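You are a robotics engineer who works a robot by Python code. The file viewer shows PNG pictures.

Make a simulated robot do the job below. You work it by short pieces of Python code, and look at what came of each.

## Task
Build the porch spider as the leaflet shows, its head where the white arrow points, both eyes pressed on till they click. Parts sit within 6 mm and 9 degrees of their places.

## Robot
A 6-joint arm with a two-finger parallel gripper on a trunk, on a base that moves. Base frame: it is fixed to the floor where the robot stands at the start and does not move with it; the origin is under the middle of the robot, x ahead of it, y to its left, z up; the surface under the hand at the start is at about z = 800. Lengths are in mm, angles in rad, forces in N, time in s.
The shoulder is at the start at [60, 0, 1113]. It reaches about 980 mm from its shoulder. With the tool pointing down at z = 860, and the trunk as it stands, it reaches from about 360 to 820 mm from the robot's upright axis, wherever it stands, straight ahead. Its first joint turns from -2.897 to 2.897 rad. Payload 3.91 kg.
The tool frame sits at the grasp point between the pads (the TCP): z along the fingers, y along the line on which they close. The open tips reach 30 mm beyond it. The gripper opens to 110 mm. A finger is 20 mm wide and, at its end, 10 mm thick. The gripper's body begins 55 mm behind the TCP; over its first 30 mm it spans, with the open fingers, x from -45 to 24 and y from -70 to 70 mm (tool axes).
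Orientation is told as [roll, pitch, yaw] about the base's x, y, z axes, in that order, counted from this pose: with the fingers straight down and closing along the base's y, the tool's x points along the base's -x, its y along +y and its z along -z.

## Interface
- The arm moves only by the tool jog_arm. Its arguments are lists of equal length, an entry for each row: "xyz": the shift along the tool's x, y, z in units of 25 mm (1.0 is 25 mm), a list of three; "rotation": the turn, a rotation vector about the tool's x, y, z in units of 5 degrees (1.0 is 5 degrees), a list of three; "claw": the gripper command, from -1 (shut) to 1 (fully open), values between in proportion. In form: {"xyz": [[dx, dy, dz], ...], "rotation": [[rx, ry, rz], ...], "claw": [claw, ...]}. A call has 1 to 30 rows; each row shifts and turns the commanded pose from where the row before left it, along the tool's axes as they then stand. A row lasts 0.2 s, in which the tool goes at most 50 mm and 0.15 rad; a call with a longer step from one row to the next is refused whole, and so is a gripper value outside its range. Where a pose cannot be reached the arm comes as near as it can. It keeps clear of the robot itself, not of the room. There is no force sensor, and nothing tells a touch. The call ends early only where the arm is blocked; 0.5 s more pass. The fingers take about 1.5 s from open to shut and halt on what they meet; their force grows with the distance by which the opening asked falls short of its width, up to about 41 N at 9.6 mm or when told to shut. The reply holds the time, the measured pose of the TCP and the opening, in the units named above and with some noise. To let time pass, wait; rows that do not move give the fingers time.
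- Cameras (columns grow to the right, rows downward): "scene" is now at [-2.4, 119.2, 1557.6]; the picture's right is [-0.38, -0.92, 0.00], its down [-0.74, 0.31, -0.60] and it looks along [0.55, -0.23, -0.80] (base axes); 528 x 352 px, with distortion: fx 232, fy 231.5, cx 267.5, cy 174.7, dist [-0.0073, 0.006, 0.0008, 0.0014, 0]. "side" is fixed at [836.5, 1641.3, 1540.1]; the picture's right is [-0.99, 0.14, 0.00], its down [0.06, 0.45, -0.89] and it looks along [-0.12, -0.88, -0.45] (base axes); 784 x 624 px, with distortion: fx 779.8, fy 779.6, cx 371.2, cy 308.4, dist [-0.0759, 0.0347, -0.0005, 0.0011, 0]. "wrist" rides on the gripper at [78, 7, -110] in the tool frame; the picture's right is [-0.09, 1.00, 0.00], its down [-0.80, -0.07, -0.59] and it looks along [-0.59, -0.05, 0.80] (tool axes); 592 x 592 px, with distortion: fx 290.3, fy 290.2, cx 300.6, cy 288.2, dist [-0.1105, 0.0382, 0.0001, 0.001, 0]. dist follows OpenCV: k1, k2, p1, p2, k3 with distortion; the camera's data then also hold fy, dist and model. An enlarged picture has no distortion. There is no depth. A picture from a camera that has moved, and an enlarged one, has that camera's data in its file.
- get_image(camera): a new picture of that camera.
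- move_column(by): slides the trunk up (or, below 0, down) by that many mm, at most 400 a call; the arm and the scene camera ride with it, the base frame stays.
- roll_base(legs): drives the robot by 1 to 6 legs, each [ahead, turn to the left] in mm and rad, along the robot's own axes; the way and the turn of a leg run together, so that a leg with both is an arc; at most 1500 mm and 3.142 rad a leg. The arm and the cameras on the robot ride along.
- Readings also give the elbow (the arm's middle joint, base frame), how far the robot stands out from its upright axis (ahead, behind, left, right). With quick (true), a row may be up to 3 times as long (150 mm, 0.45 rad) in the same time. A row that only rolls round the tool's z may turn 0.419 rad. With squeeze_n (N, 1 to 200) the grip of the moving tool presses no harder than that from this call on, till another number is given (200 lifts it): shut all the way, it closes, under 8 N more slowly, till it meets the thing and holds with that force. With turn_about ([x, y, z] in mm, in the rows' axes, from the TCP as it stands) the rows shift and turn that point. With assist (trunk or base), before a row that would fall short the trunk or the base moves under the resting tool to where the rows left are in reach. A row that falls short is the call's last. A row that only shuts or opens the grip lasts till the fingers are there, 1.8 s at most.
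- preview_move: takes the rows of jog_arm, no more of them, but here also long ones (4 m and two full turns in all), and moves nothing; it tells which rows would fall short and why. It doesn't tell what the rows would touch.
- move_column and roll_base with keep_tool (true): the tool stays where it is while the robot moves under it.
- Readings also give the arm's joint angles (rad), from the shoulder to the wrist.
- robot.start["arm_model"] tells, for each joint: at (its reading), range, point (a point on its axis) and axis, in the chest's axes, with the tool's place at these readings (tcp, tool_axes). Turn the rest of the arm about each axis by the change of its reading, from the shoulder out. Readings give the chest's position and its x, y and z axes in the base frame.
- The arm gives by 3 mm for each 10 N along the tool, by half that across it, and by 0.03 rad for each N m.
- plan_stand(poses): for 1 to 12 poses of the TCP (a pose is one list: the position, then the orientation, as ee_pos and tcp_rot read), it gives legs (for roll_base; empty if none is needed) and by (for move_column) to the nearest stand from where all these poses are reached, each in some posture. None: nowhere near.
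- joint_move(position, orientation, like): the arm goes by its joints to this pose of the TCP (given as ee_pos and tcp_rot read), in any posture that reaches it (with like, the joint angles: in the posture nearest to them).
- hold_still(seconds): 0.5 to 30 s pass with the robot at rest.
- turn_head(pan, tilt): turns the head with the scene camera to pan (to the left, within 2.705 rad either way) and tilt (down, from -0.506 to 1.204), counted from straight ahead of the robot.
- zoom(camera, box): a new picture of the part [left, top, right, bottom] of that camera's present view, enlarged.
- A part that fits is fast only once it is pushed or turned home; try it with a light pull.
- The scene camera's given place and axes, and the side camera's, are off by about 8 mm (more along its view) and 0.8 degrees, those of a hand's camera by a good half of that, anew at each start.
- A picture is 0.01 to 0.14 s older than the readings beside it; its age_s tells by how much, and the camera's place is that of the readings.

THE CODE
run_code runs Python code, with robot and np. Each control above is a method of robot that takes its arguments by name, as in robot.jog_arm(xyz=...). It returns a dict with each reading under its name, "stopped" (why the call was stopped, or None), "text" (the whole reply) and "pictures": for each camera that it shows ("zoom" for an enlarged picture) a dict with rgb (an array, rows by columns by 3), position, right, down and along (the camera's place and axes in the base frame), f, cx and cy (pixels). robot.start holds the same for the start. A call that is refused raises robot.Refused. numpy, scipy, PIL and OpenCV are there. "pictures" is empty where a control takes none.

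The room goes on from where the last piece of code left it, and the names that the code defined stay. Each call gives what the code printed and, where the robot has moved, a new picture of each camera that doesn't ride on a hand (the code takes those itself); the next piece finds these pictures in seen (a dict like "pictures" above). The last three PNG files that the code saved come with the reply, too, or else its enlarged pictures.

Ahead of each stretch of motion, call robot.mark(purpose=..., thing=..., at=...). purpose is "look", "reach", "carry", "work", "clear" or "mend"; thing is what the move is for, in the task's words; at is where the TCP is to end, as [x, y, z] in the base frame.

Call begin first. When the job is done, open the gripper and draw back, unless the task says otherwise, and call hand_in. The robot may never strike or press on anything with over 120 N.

Request:
begin()

```text
The code runs in /workdir/runs/start0.
time_s: 0.0
ee_pos: [333.4, -344.3, 1143.2]
tcp_rot: [0.001, 0.0, 0.0]
gripper_width: 110.1
joint angles: [0.899, 0.159, 0.0, 1.941, 0.0, 1.042, -0.899]
elbow: [122.9, -77.9, 1502.0]
trunk travel left (down, up): [-538.0, 72.0]
robot x, y, heading: [-0.6, -0.5, -0.001]
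stands out: [390.0, 260.0, 263.0, 414.0]
chest position: [0.1, -0.9, 1112.9]
chest axes: [[1.0, 0.0, 0.0], [0.0, 1.0, 0.0], [0.0, 0.0, 1.0]]
head pan, tilt: [-0.394, 0.929]
at 0 s; pictures: scene, side
```

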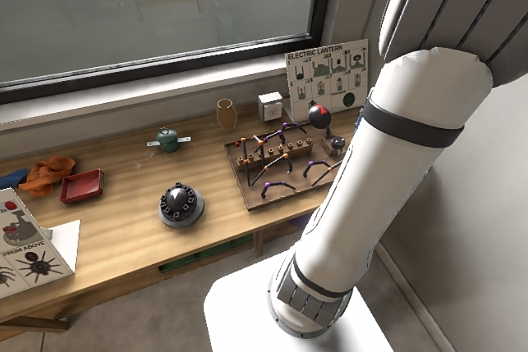

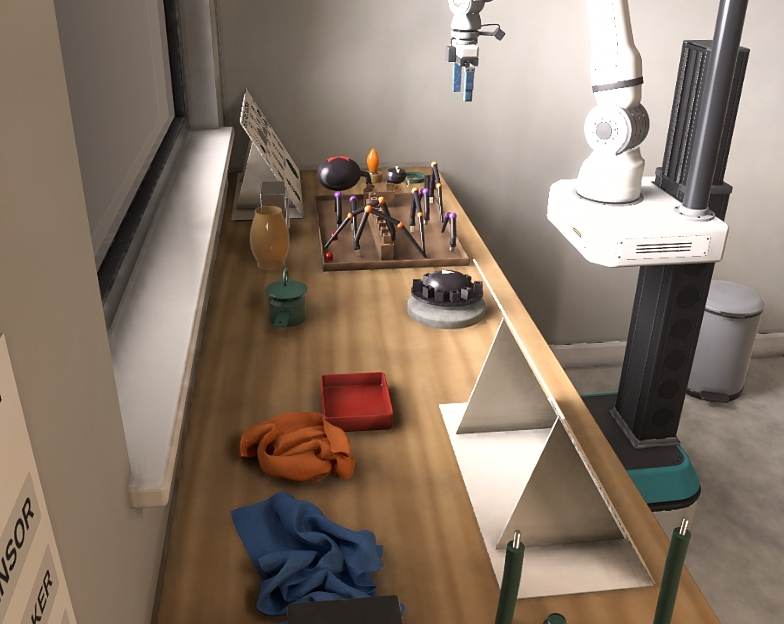

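```python
print(robot.start.keys())
print(robot.start['arm_model'])
from PIL import Image
def save(p,name,scale=1):
    im=Image.fromarray(p['rgb'].astype(np.uint8))
    if scale!=1: im=im.resize((int(im.width*scale),int(im.height*scale)),Image.LANCZOS)
    im.save(name)
r=robot.zoom(camera='scene',box=[0,175,110,305]); z=r['pictures']['zoom']; print(z['rgb'].shape, z.keys()); save(z,'a.png')
r=robot.zoom(camera='scene',box=[215,90,365,220]); save(r['pictures']['zoom'],'b.png')
r=robot.zoom(camera='scene',box=[140,165,225,240]); save(r['pictures']['zoom'],'c.png')
print(r['text'])
```

```text
dict_keys(['stopped', 'text', 'time_s', 'ee_pos', 'tcp_rot', 'gripper_width', 'joint angles', 'elbow', 'trunk travel left (down, up)', 'robot x, y, heading', 'stands out', 'chest position', 'chest axes', 'head pan, tilt', 'pictures', 'arm_model'])
{'at': [0.89937, 0.15882, 0.0, 1.94063, -0.00017, 1.04231, -0.89937], 'range': [[-2.86234, 2.86234], [-1.46608, 2.05949], [0.0, 0.0], [0.03491, 2.56563], [-2.86234, 2.86234], [-2.00713, 2.00713], [-3.00197, 3.00197]], 'point': [[60.0, 0.0, -159.8], [60.0, 0.0, 0.2], [71.8, -14.8, 118.6], [122.5, -78.7, 389.1], [198.0, -173.7, 362.1], [333.1, -343.8, 235.2], [333.1, -343.8, 165.2]], 'axis': [[0.0, 0.0, -1.0], [0.7829, 0.6221, 0.0], [0.0, 0.0, 0.0], [0.7829, 0.6221, 0.0], [0.5372, -0.6761, -0.5043], [0.7829, 0.6221, -0.0001], [-0.0001, 0.0, -1.0]], 'slides': [False, False, False, False, False, False, False], 'tcp': [333.1, -343.8, 30.2], 'tool_axes': [[-1.0, 0.0, 0.0001], [0.0, 1.0, 0.0], [-0.0001, 0.0, -1.0]]}
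(354, 528, 3) dict_keys(['position', 'right', 'down', 'along', 'f', 'cx', 'cy', 'age_s', 'rgb'])
4.70 times; it has an f, cx and cy of its own
at 0 s; pictures: a.png, b.png, c.png
```

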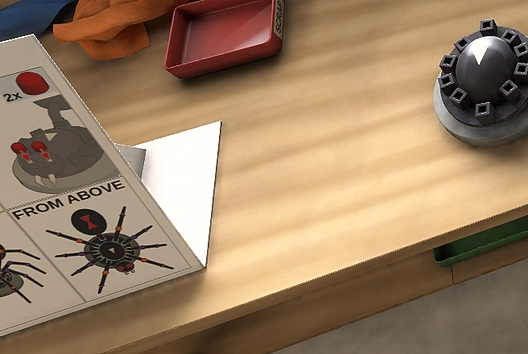

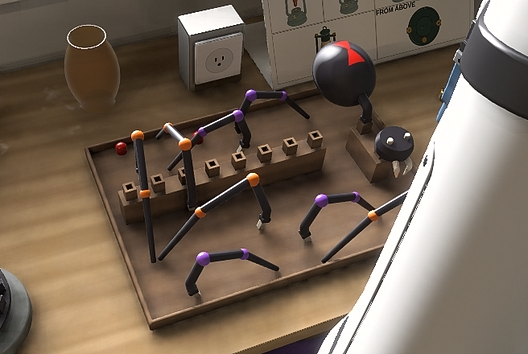

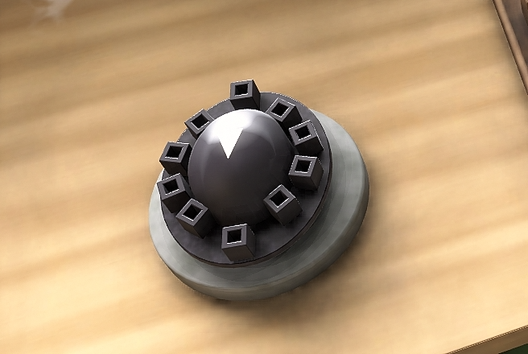

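```python
robot.mark(purpose='look',thing='leaflet',at=[333,-344,1143])
r=robot.turn_head(pan=0.65,tilt=0.85)
print(r['text'])
print(r['pictures'].keys())
```

```text
time_s: 1.7
ee_pos: [333.4, -344.3, 1143.2]
tcp_rot: [0.001, 0.0, 0.0]
gripper_width: 110.1
joint angles: [0.899, 0.159, 0.0, 1.941, 0.0, 1.042, -0.899]
elbow: [122.9, -77.9, 1502.0]
trunk travel left (down, up): [-538.0, 72.0]
robot x, y, heading: [-0.6, -0.5, -0.001]
stands out: [390.0, 260.0, 281.0, 414.0]
chest position: [0.1, -0.9, 1112.9]
chest axes: [[1.0, 0.0, 0.0], [0.0, 1.0, 0.0], [0.0, 0.0, 1.0]]
head pan, tilt: [0.649, 0.852]
dict_keys([])
at 2 s; pictures: scene, side
```

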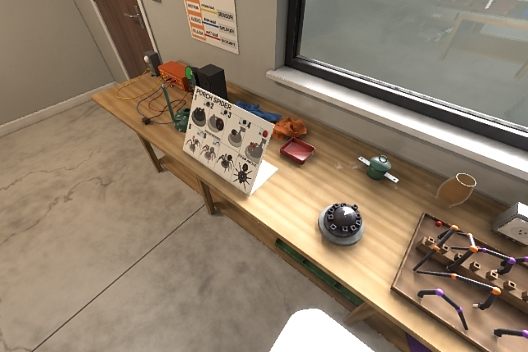

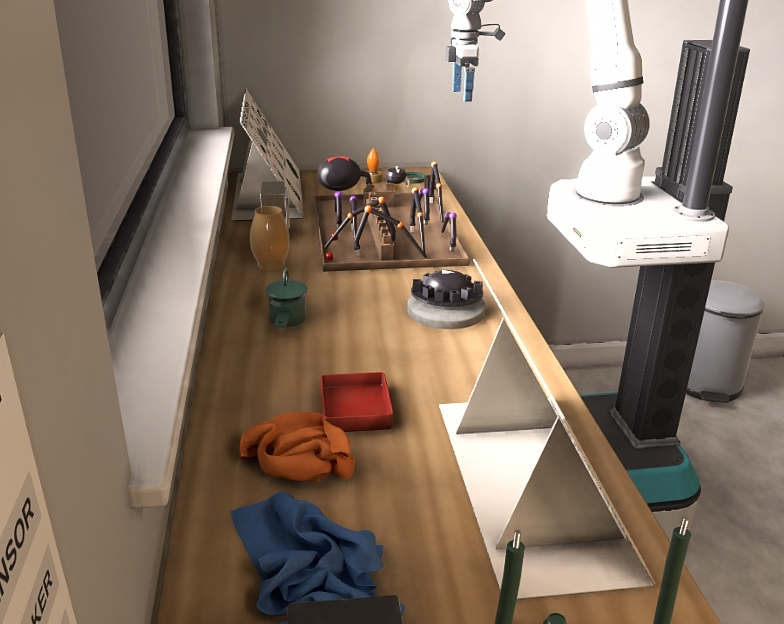

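```python
r=robot.zoom(camera='scene',box=[170,80,290,200]); save(r['pictures']['zoom'],'a.png',2); print(r['text'])
r=robot.zoom(camera='scene',box=[185,88,273,147]); save(r['pictures']['zoom'],'b.png',2); zl1=r['pictures']['zoom']
r=robot.zoom(camera='scene',box=[180,130,268,195]); save(r['pictures']['zoom'],'c.png',2); zl2=r['pictures']['zoom']
```

```text
2.93 times; it has an f, cx and cy of its own
at 2 s; pictures: a.png, b.png, c.png
```

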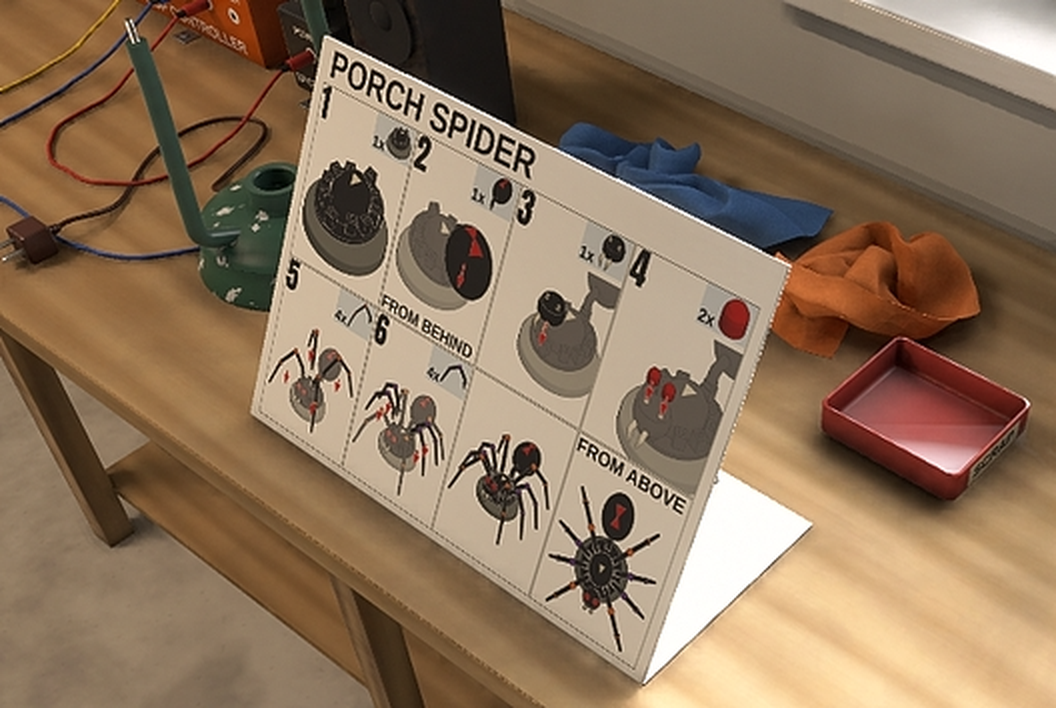

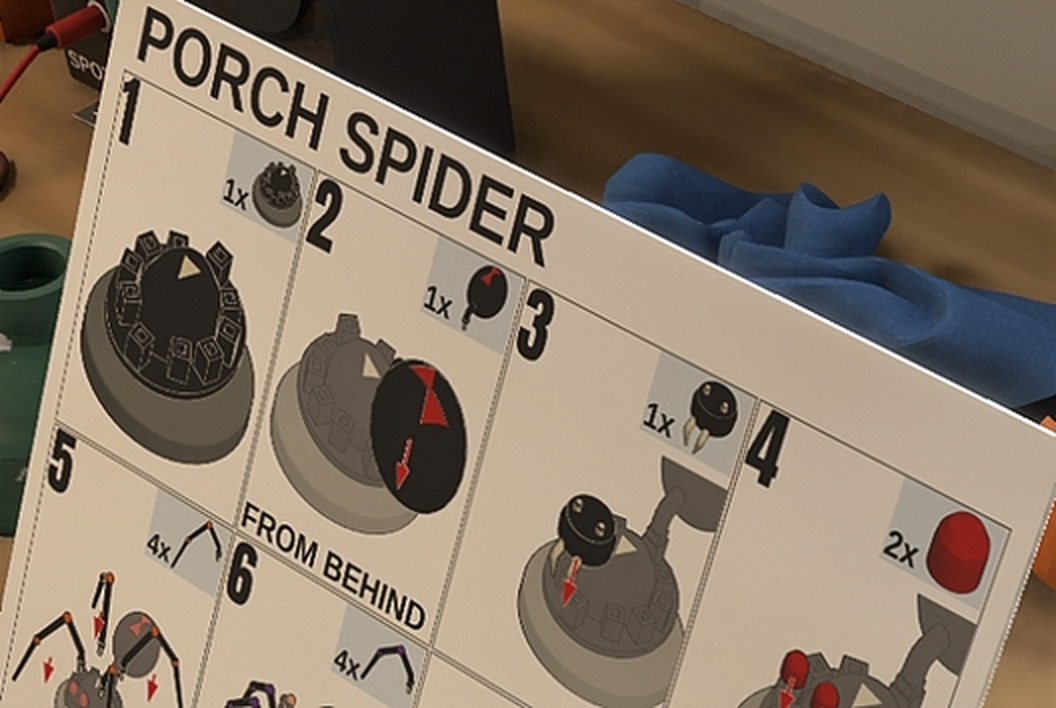

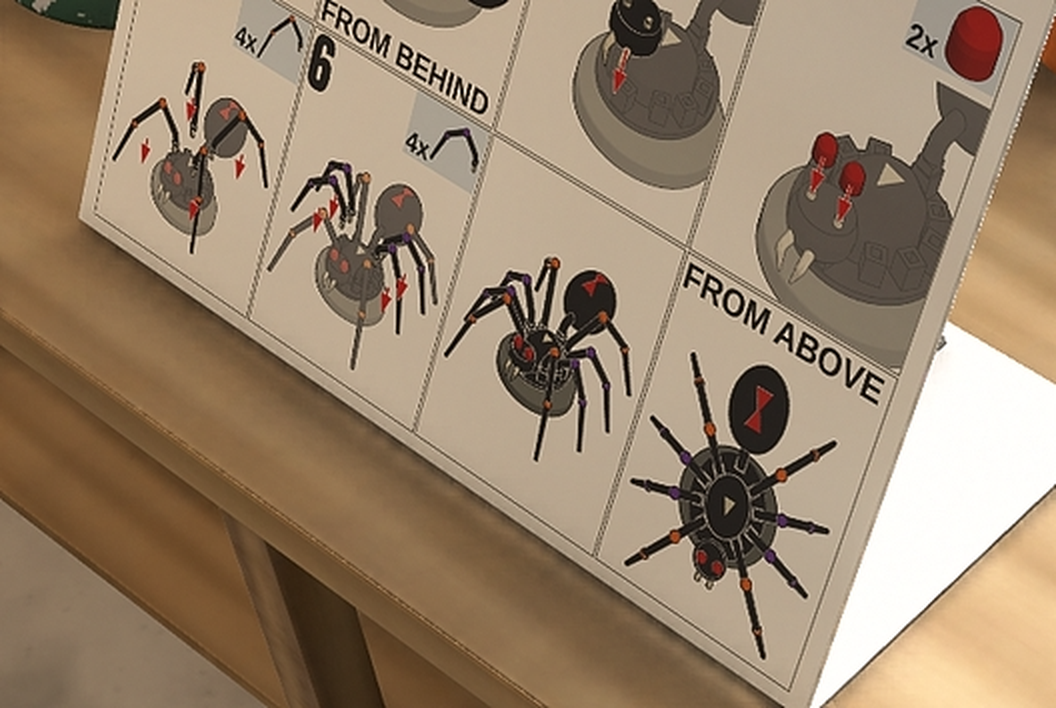

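```python
import cv2
def unit(v): v=np.array(v,float); return v/np.linalg.norm(v)
def ray(p,u,v):
    x=(u-p['cx'])/p['f']; y=(v-p['cy'])/p.get('fy',p['f'])
    if 'dist' in p and p['dist'] is not None:
        q=cv2.undistortPointsIter(np.array([[[x,y]]],float),np.eye(3),np.array(p['dist'],float),None,None,(3,50,1e-10))[0,0]; x,y=q
    return np.array(p['position'],float), unit(np.array(p['along'])+x*np.array(p['right'])+y*np.array(p['down']))
def atz(p,u,v,z):
    o,d=ray(p,u,v); return o+d*(z-o[2])/d[2]
def proj(p,X):
    X=np.atleast_2d(np.array(X,float))-np.array(p['position'])
    c=np.stack([X@np.array(p['right']),X@np.array(p['down']),X@np.array(p['along'])],1)
    x=c[:,0]/c[:,2]; y=c[:,1]/c[:,2]
    if 'dist' in p and p['dist'] is not None:
        k1,k2,p1,p2,k3=p['dist']; r2=x*x+y*y; s=1+k1*r2+k2*r2**2+k3*r2**3
        x,y=x*s+2*p1*x*y+p2*(r2+2*x*x), y*s+p1*(r2+2*y*y)+2*p2*x*y
    return np.stack([p['cx']+p['f']*x,p['cy']+p.get('fy',p['f'])*y],1)
def tri(rays):
    A=np.zeros((3,3));b=np.zeros(3)
    for o,d in rays:
        M=np.eye(3)-np.outer(d,d);A+=M;b+=M@o
    X=np.linalg.solve(A,b)
    return X,[float(np.linalg.norm(np.cross(X-o,d))) for o,d in rays]
print({k:v for k,v in seen['scene'].items() if k!='rgb'})
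print({k:v for k,v in zl2.items() if k!='rgb'})
r=robot.zoom(camera='scene',box=[170,80,290,200]); zz=r['pictures']['zoom']
cs=np.array([[325,36],[792,262],[643,683],[250,410]])/2
W,H=1500,1050
rays=[ray(zz,*c) for c in cs]
out=np.zeros((H,W,3),np.uint8)
def rect(z):
    src=np.array([proj(z,o+d*1000)[0] for o,d in rays],np.float32)
    Hm=cv2.getPerspectiveTransform(src,np.array([[0,0],[W,0],[W,H],[0,H]],np.float32))
    return cv2.warpPerspective(z['rgb'].astype(np.uint8),Hm,(W,H),flags=cv2.INTER_CUBIC), cv2.warpPerspective(np.ones(z['rgb'].shape[:2],np.uint8),Hm,(W,H),flags=cv2.INTER_NEAREST)
acc=np.zeros((H,W,3));cnt=np.zeros((H,W,1))
for box in ([180,82,268,140],[195,110,283,168],[176,128,264,186],[195,142,283,200])*2:
    z=robot.zoom(camera='scene',box=box)['pictures']['zoom']
    a,m=rect(z); m=cv2.erode(m,np.ones((9,9),np.uint8))[...,None]; acc+=a*m; cnt+=m
out=(acc/np.maximum(cnt,1)*1.3).clip(0,255).astype(np.uint8)
Image.fromarray(out).save('a.png')
Image.fromarray(out[560:,1100:]).resize((1000,1225),Image.LANCZOS).save('b.png')
```

```text
{'position': array([  -8.7,  201.4, 1564. ]), 'right': array([ 0.6043, -0.7967,  0.    ]), 'down': array([-0.5995, -0.4547, -0.6587]), 'along': array([ 0.5248,  0.3981, -0.7524]), 'f': 232.0, 'cx': 267.5, 'cy': 174.7, 'fy': 231.5, 'dist': array([-0.0073,  0.006 ,  0.0008,  0.0014,  0.    ]), 'model': 'radial', 'age_s': 0.023}
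{'position': array([  -8.7,  201.4, 1564. ]), 'right': array([ 0.6043, -0.7967,  0.    ]), 'down': array([-0.5995, -0.4547, -0.6587]), 'along': array([ 0.5248,  0.3981, -0.7524]), 'f': 1260.0, 'cx': 500.9, 'cy': 243.8, 'age_s': 0.023}
at 2 s; pictures: a.png, b.png
```

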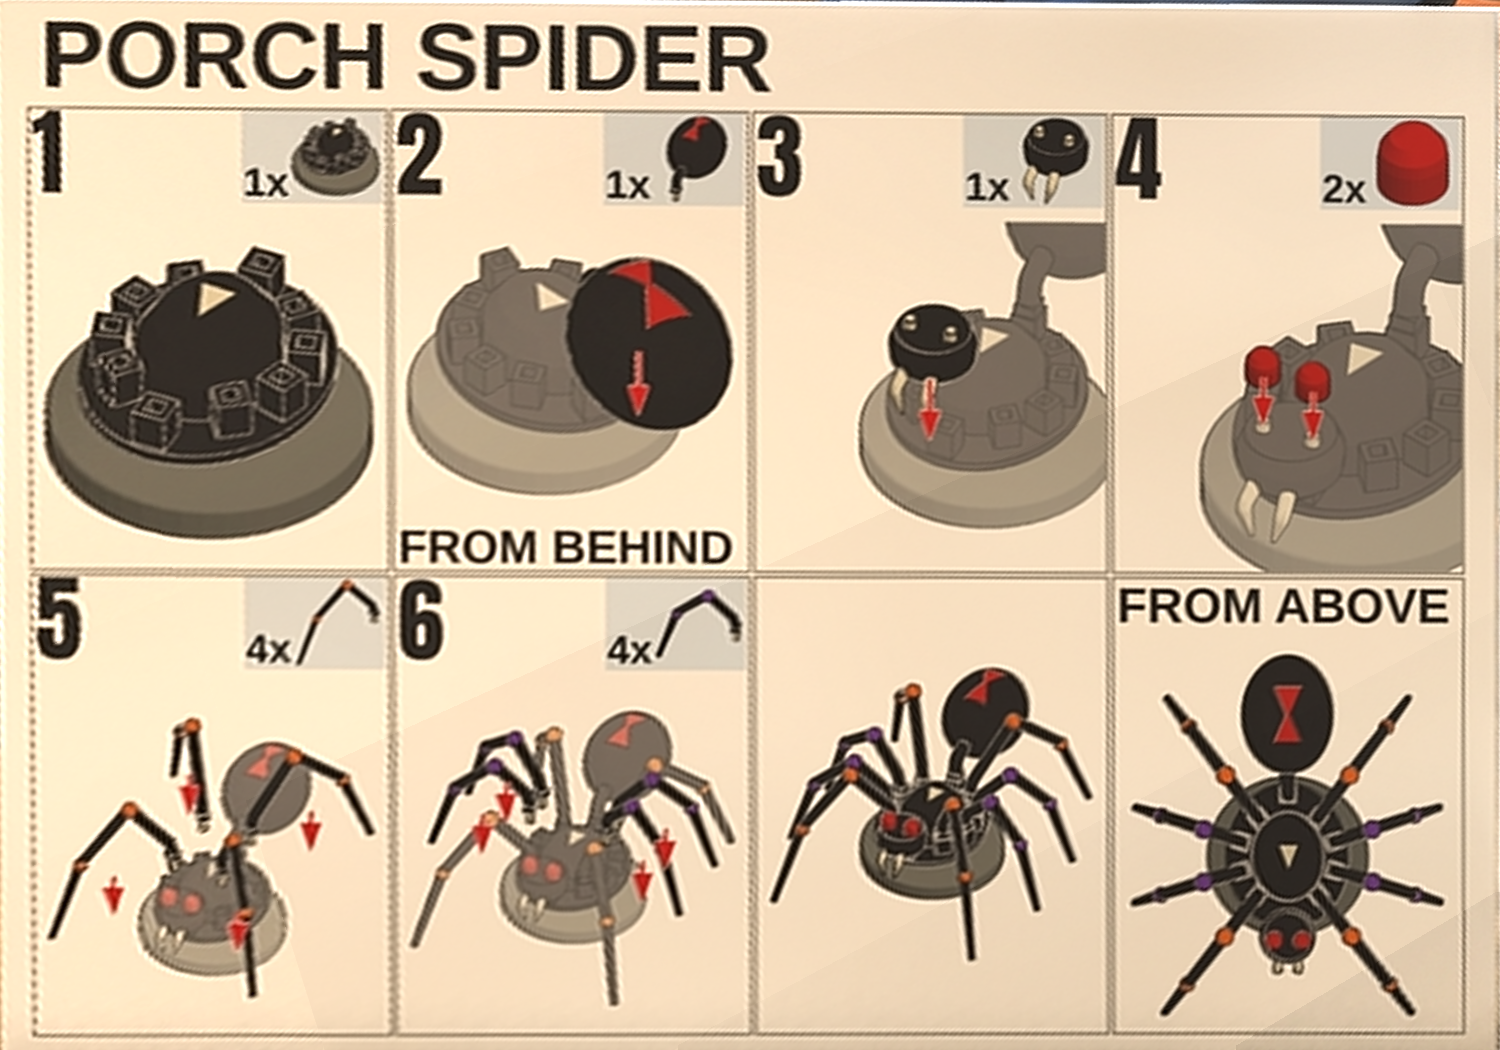

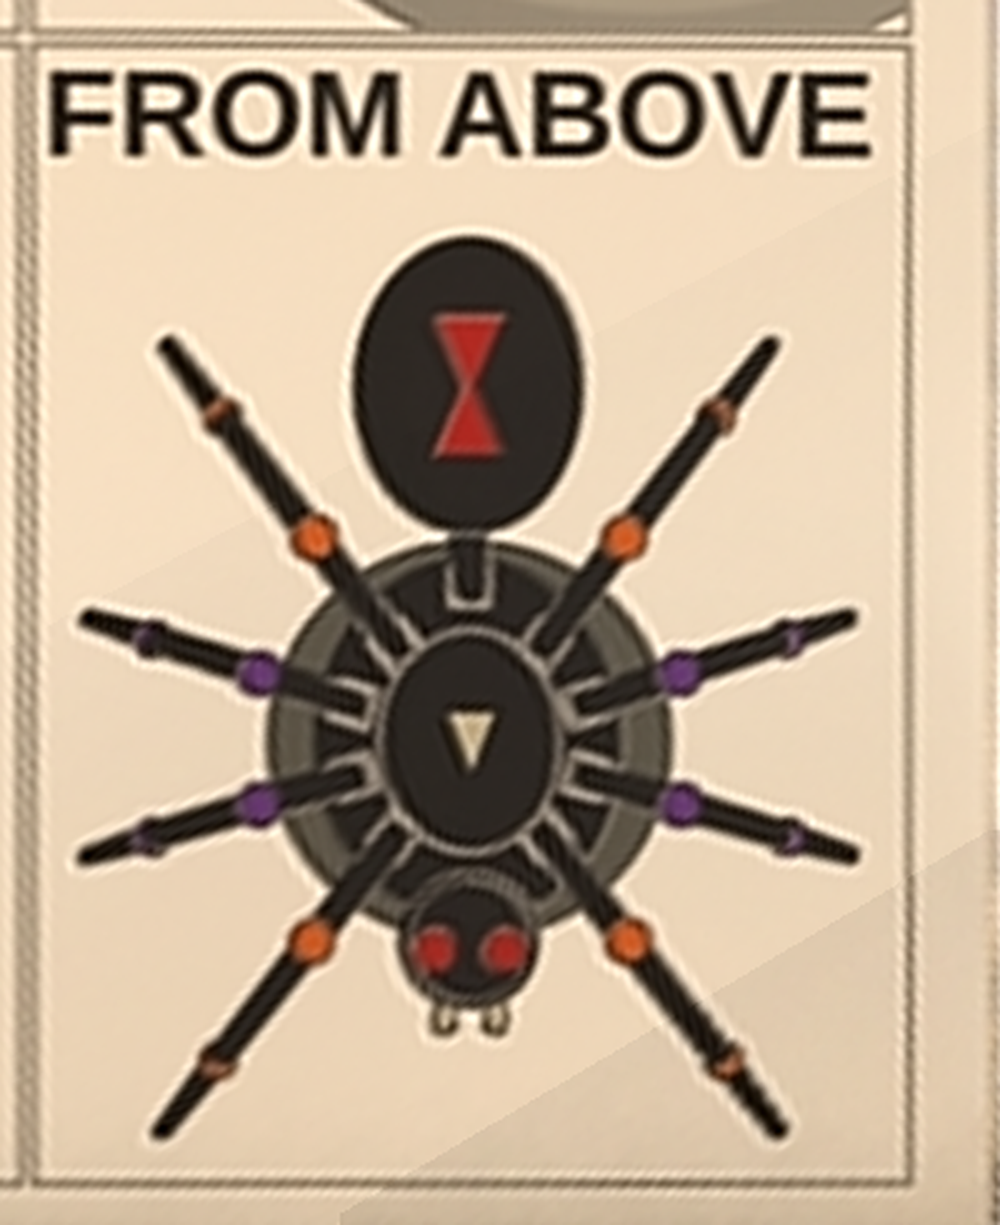

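```python
def Z(cam,box,name=None,scale=2):
    z=robot.zoom(camera=cam,box=list(box))['pictures']['zoom']
    if name: save(z,name,scale)
    return z
s1_body=Z('scene',[298,194,386,252],'a.png')
sd_body=Z('side',[380,245,512,350],'b.png',1.5)
sd_tray=Z('side',[305,140,480,280],'c.png',1.8)
print(sd_tray['rgb'].shape)
```

```text
(630, 784, 3)
at 2 s; pictures: a.png, b.png, c.png
```

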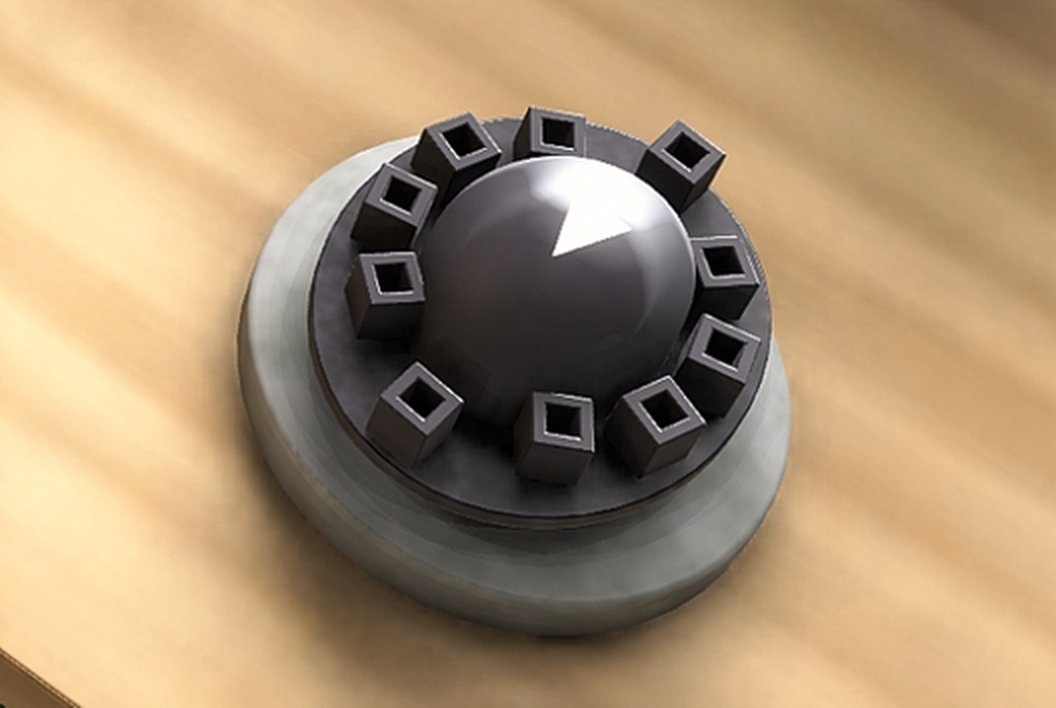

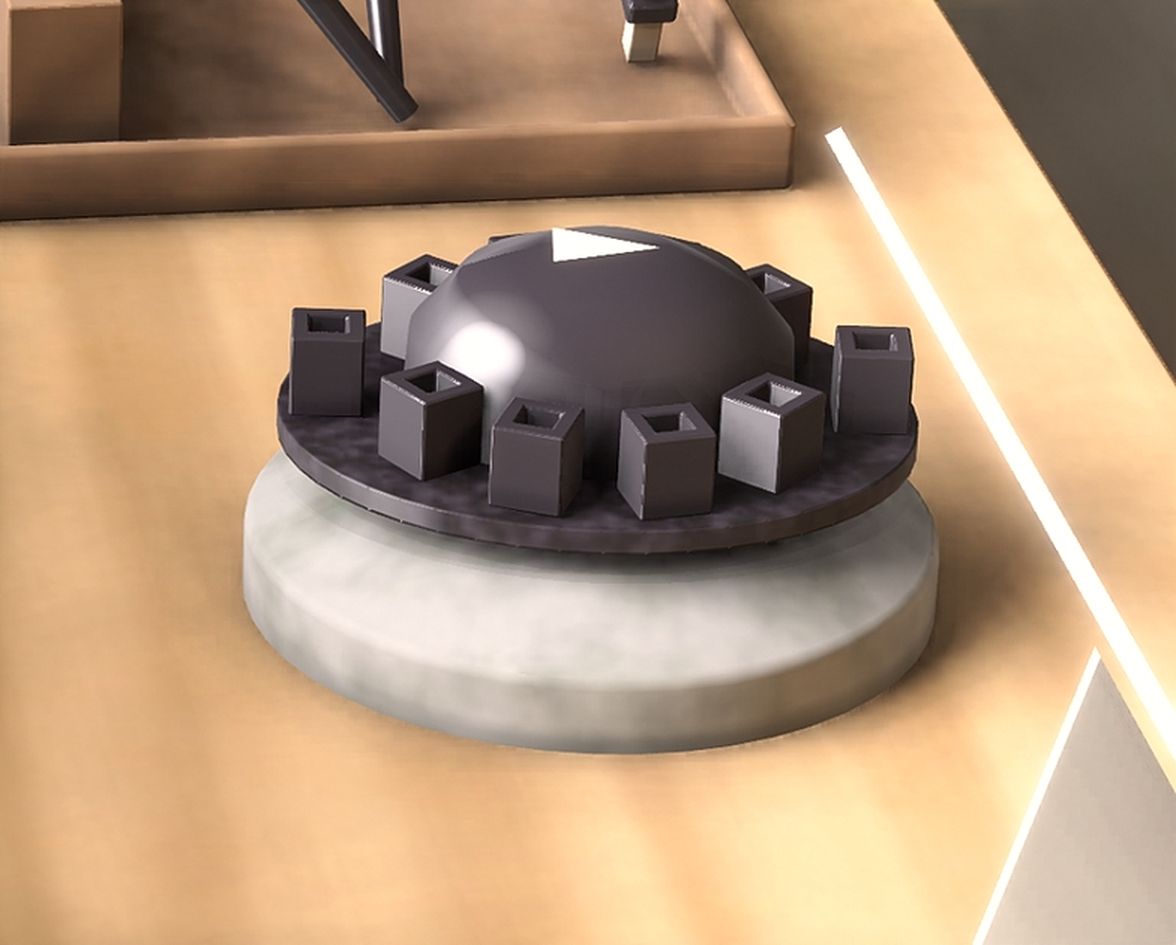

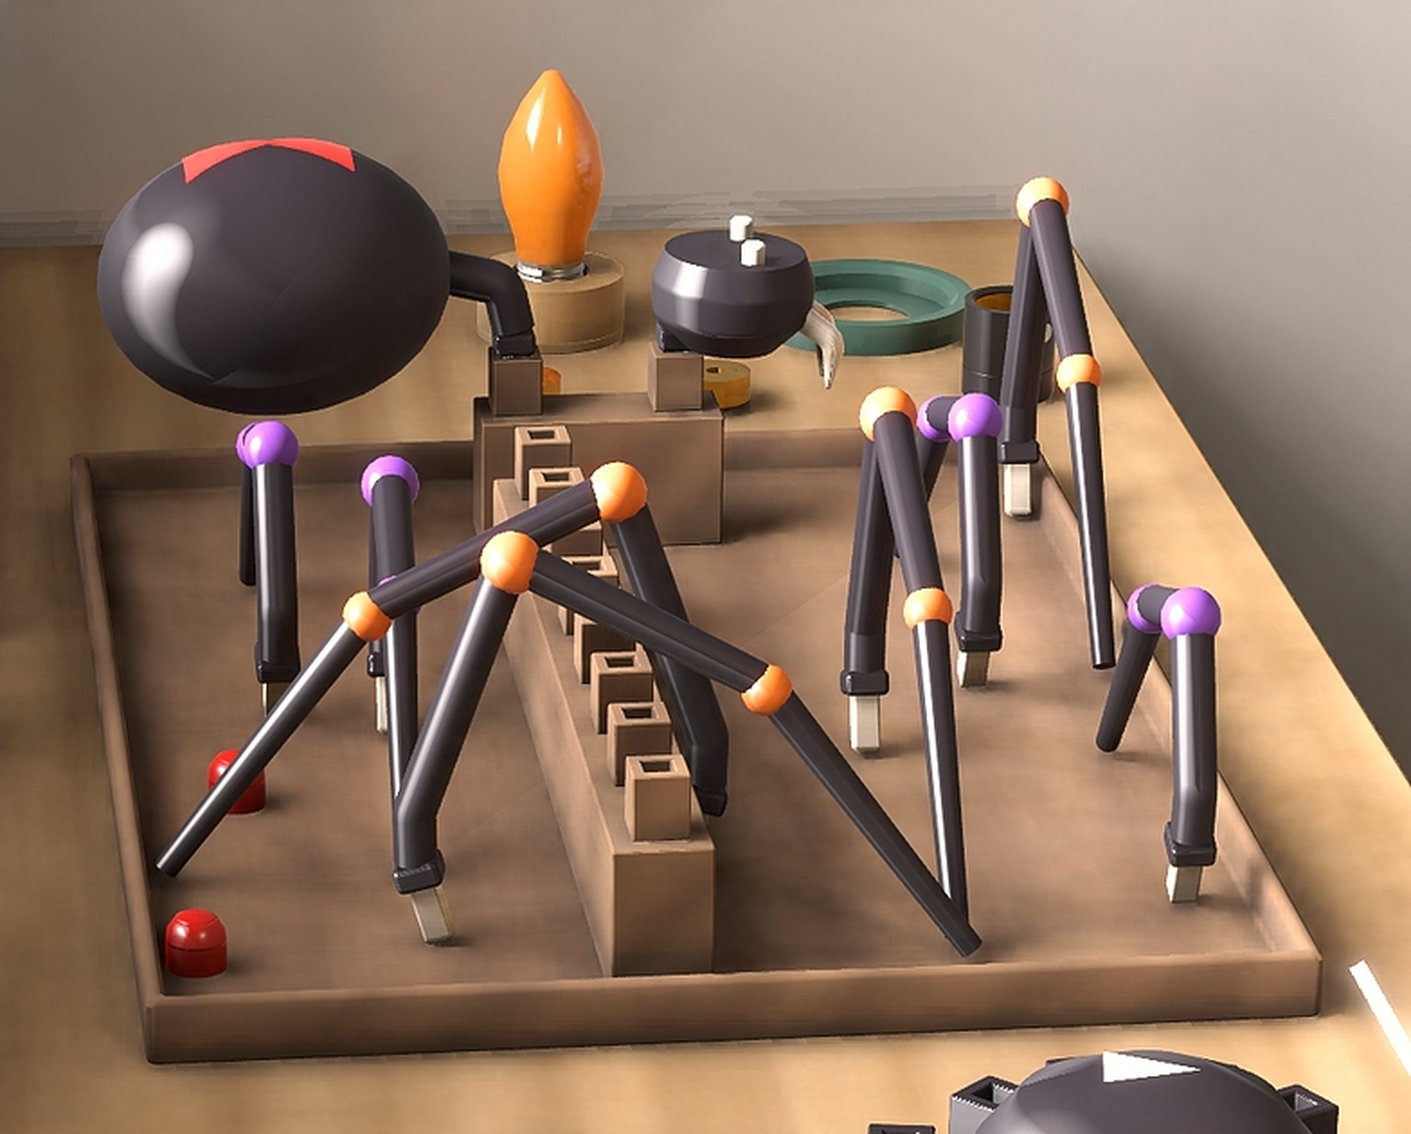

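```python
s1_trayA=Z('scene',[400,200,528,286],'a.png')
s1_trayB=Z('scene',[390,260,528,352],'b.png')
robot.mark(purpose='look',thing='tray of spider parts',at=[333,-344,1143])
r=robot.turn_head(pan=-0.39,tilt=0.93)
s2_tray=Z('scene',[215,100,365,215],'c.png',2.5)
```

```text
at 3 s; pictures: scene, side, a.png, b.png, c.png
```

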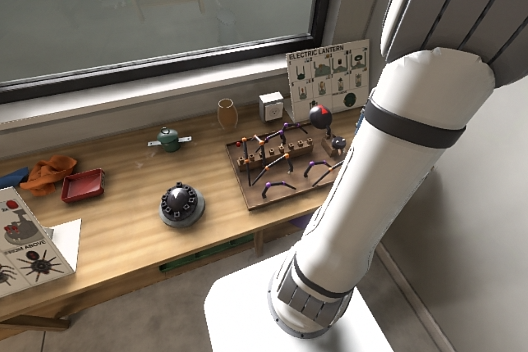

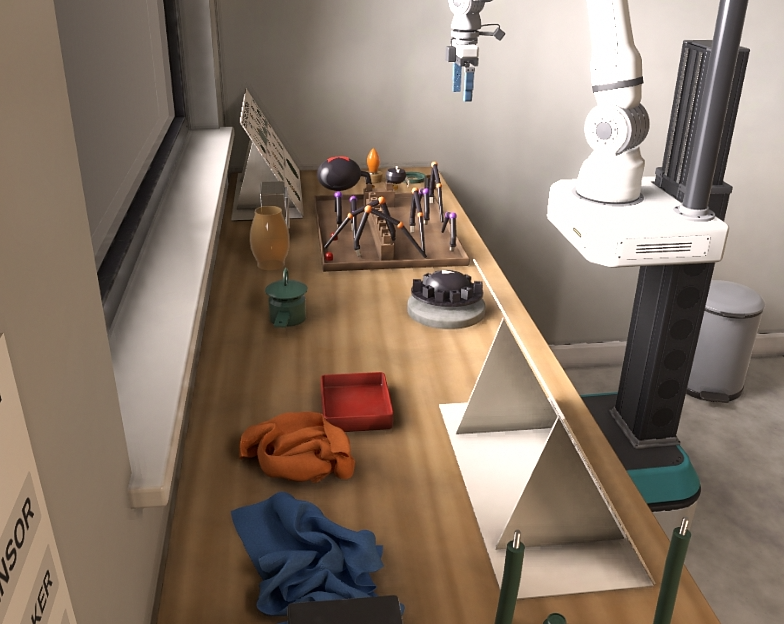

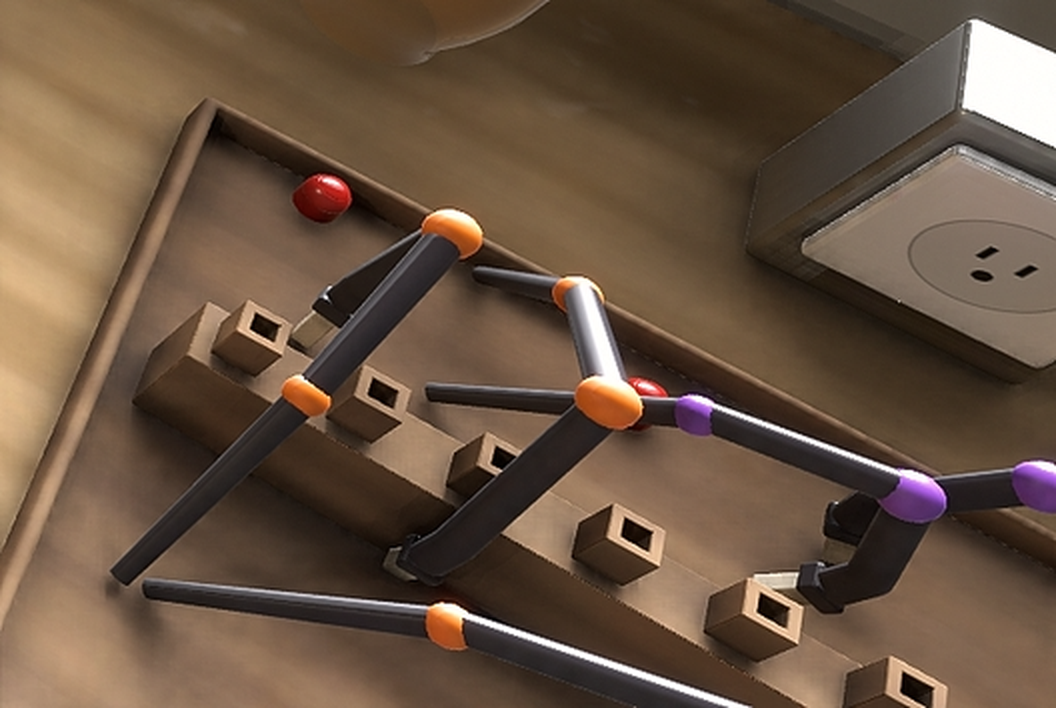

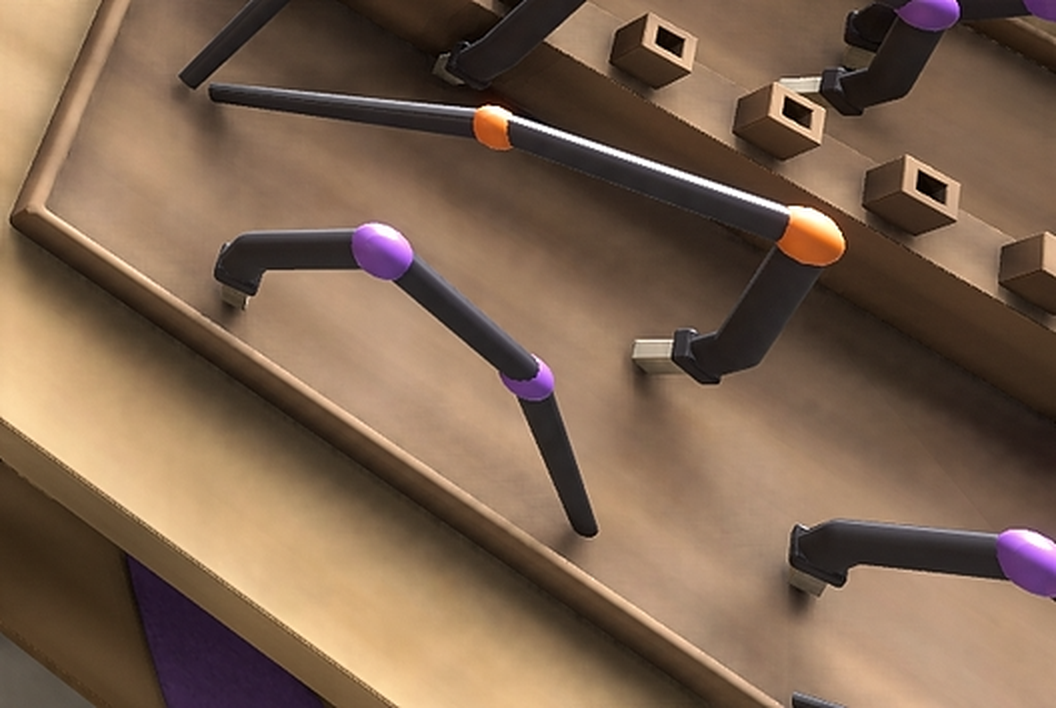

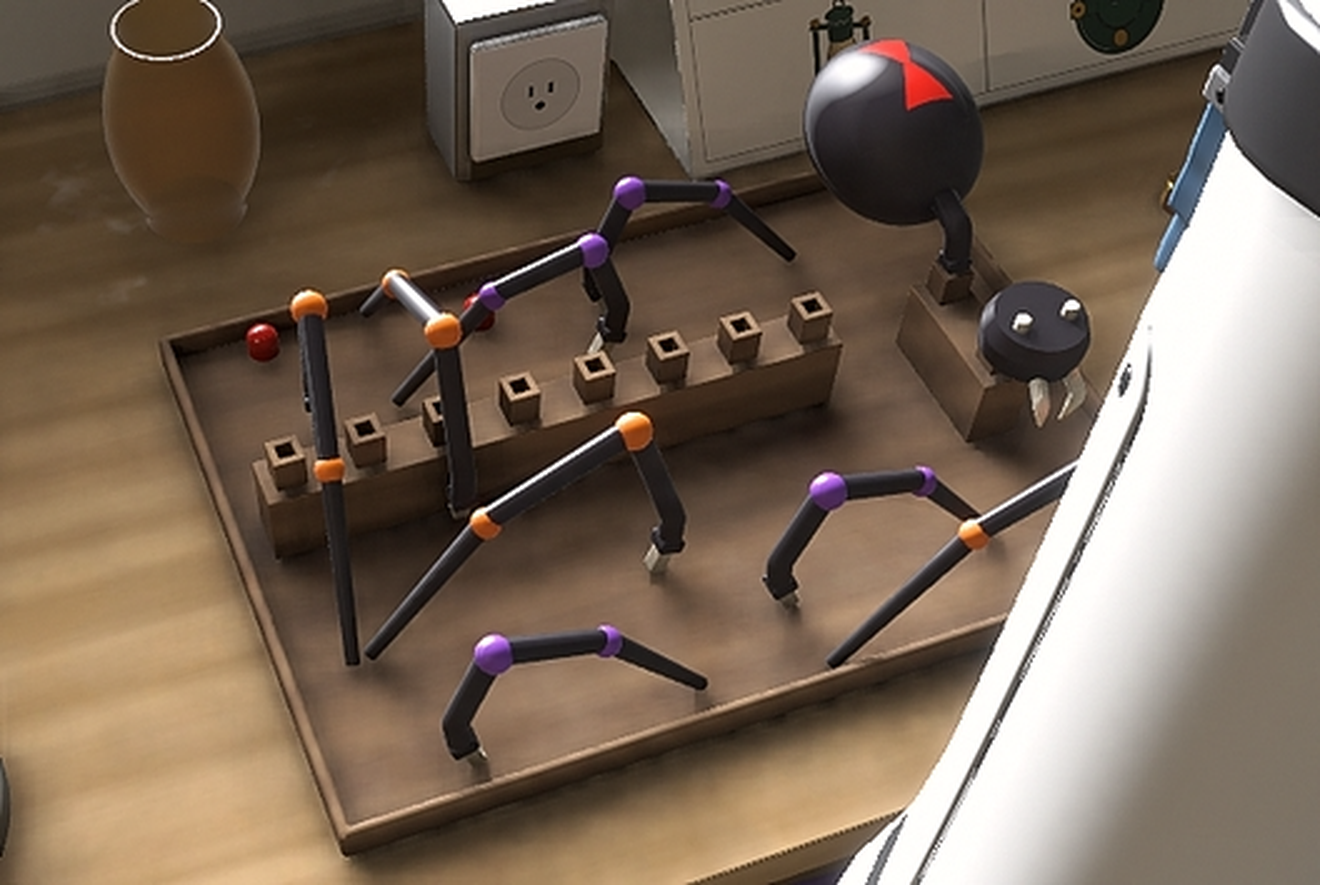

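```python
def G(cam,name=None,scale=2):
    p=robot.get_image(camera=cam)['pictures'][cam]
    if name: save(p,name,scale)
    return p
w0=G('wrist','a.png',2)
print({k:v for k,v in w0.items() if k!='rgb'})
s2_body=Z('scene',[138,175,226,233],'b.png')
s2_abd=Z('scene',[285,100,373,160],'c.png')
```

```text
{'position': array([ 253.9, -336.9, 1252.8]), 'right': array([ 8.990e-02,  9.959e-01, -3.000e-04]), 'down': array([ 0.8017, -0.0722,  0.5933]), 'along': array([ 0.5909, -0.0536, -0.8049]), 'f': 290.3, 'cx': 300.6, 'cy': 288.2, 'fy': 290.2, 'dist': array([-1.105e-01,  3.820e-02,  1.000e-04,  1.000e-03,  0.000e+00]), 'model': 'radial', 'age_s': 0.049}
at 3 s; pictures: a.png, b.png, c.png
```

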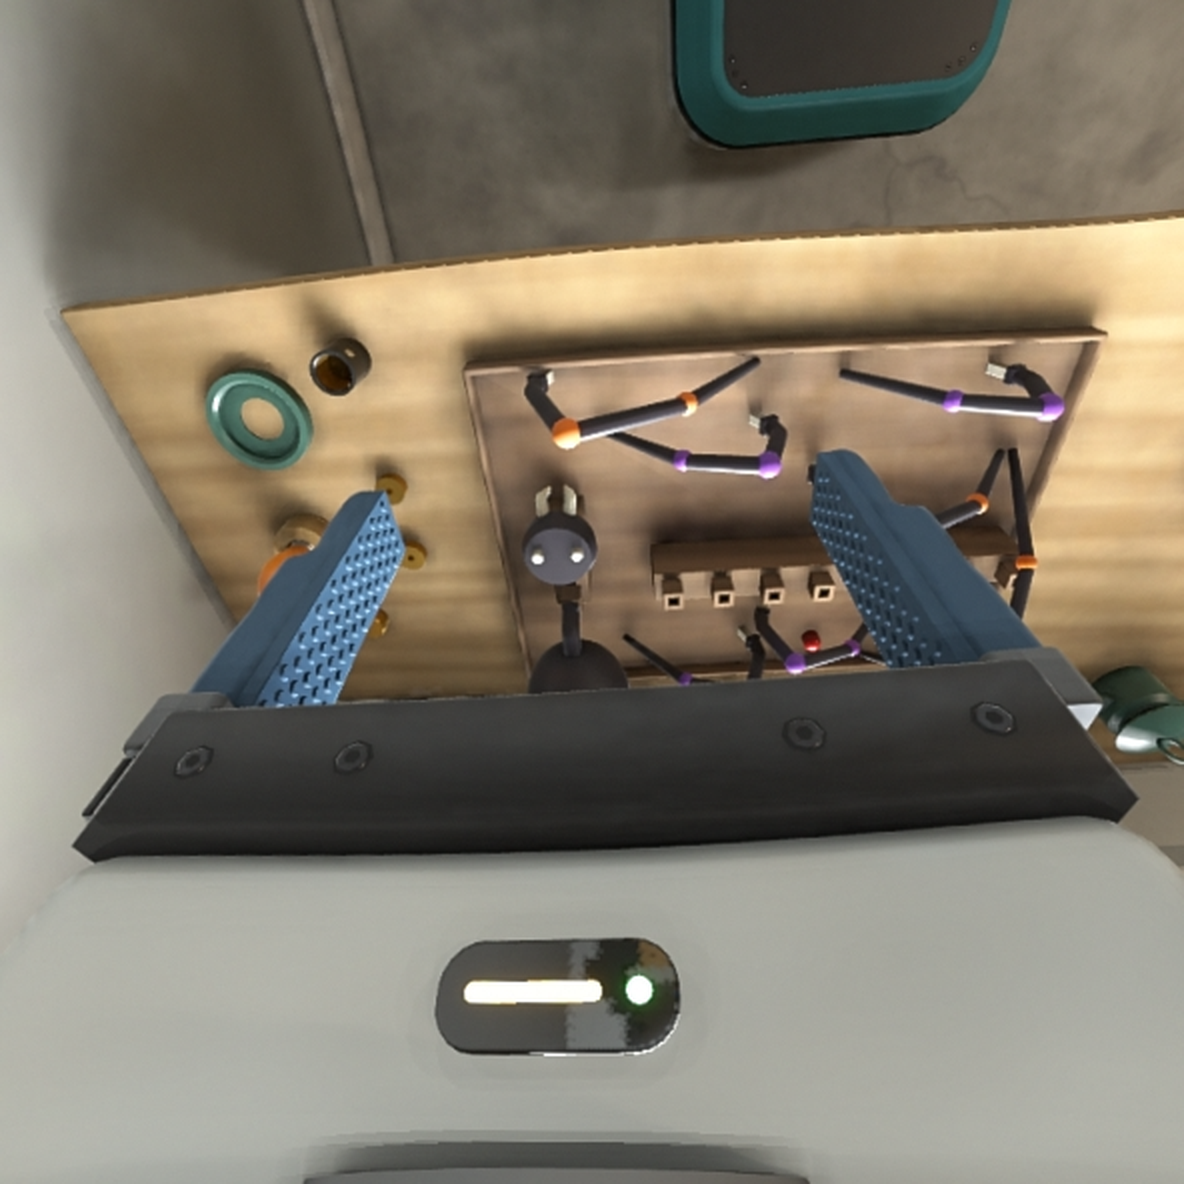

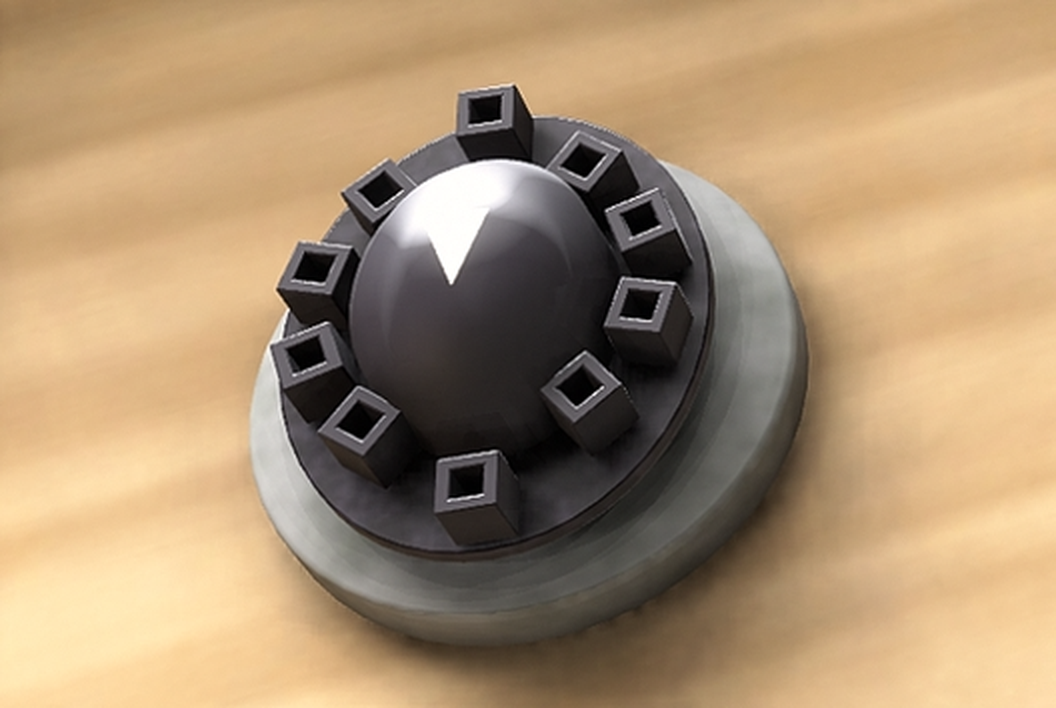

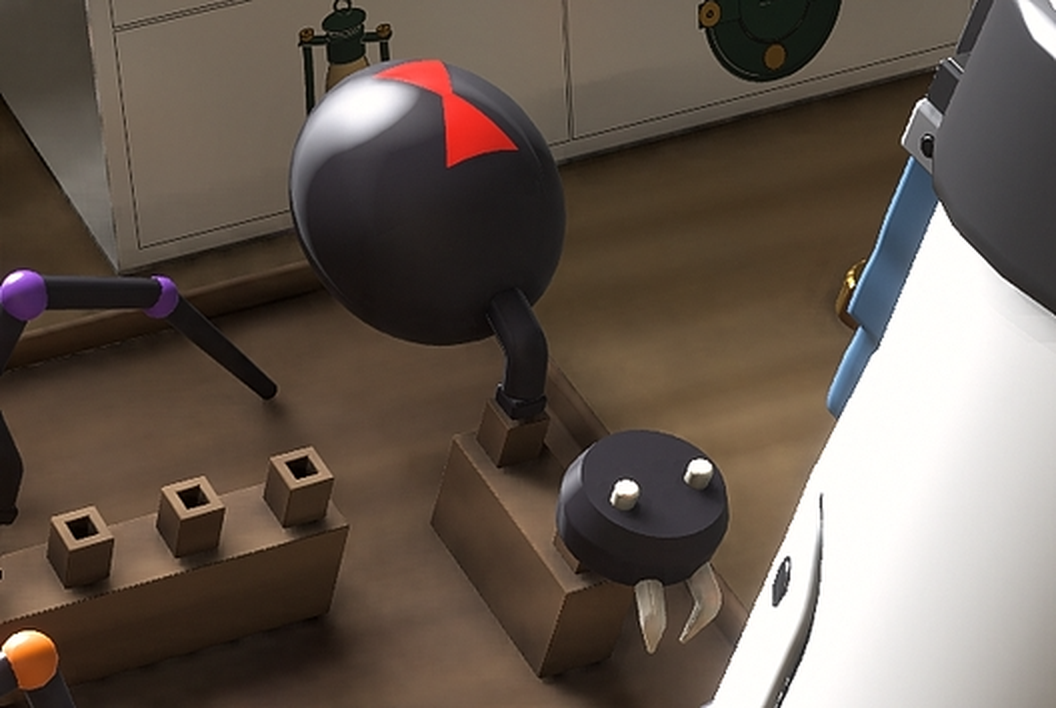

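```python
w0_a=Z('wrist',[230,160,410,340],'a.png',2)
w0_b=Z('wrist',[385,150,565,330],'b.png',2)
s2_mid=Z('scene',[225,120,313,178],'c.png',2.5)
print(w0_a['rgb'].shape,w0_a['f'])
```

```text
(592, 592, 3) 924.4
at 3 s; pictures: a.png, b.png, c.png
```

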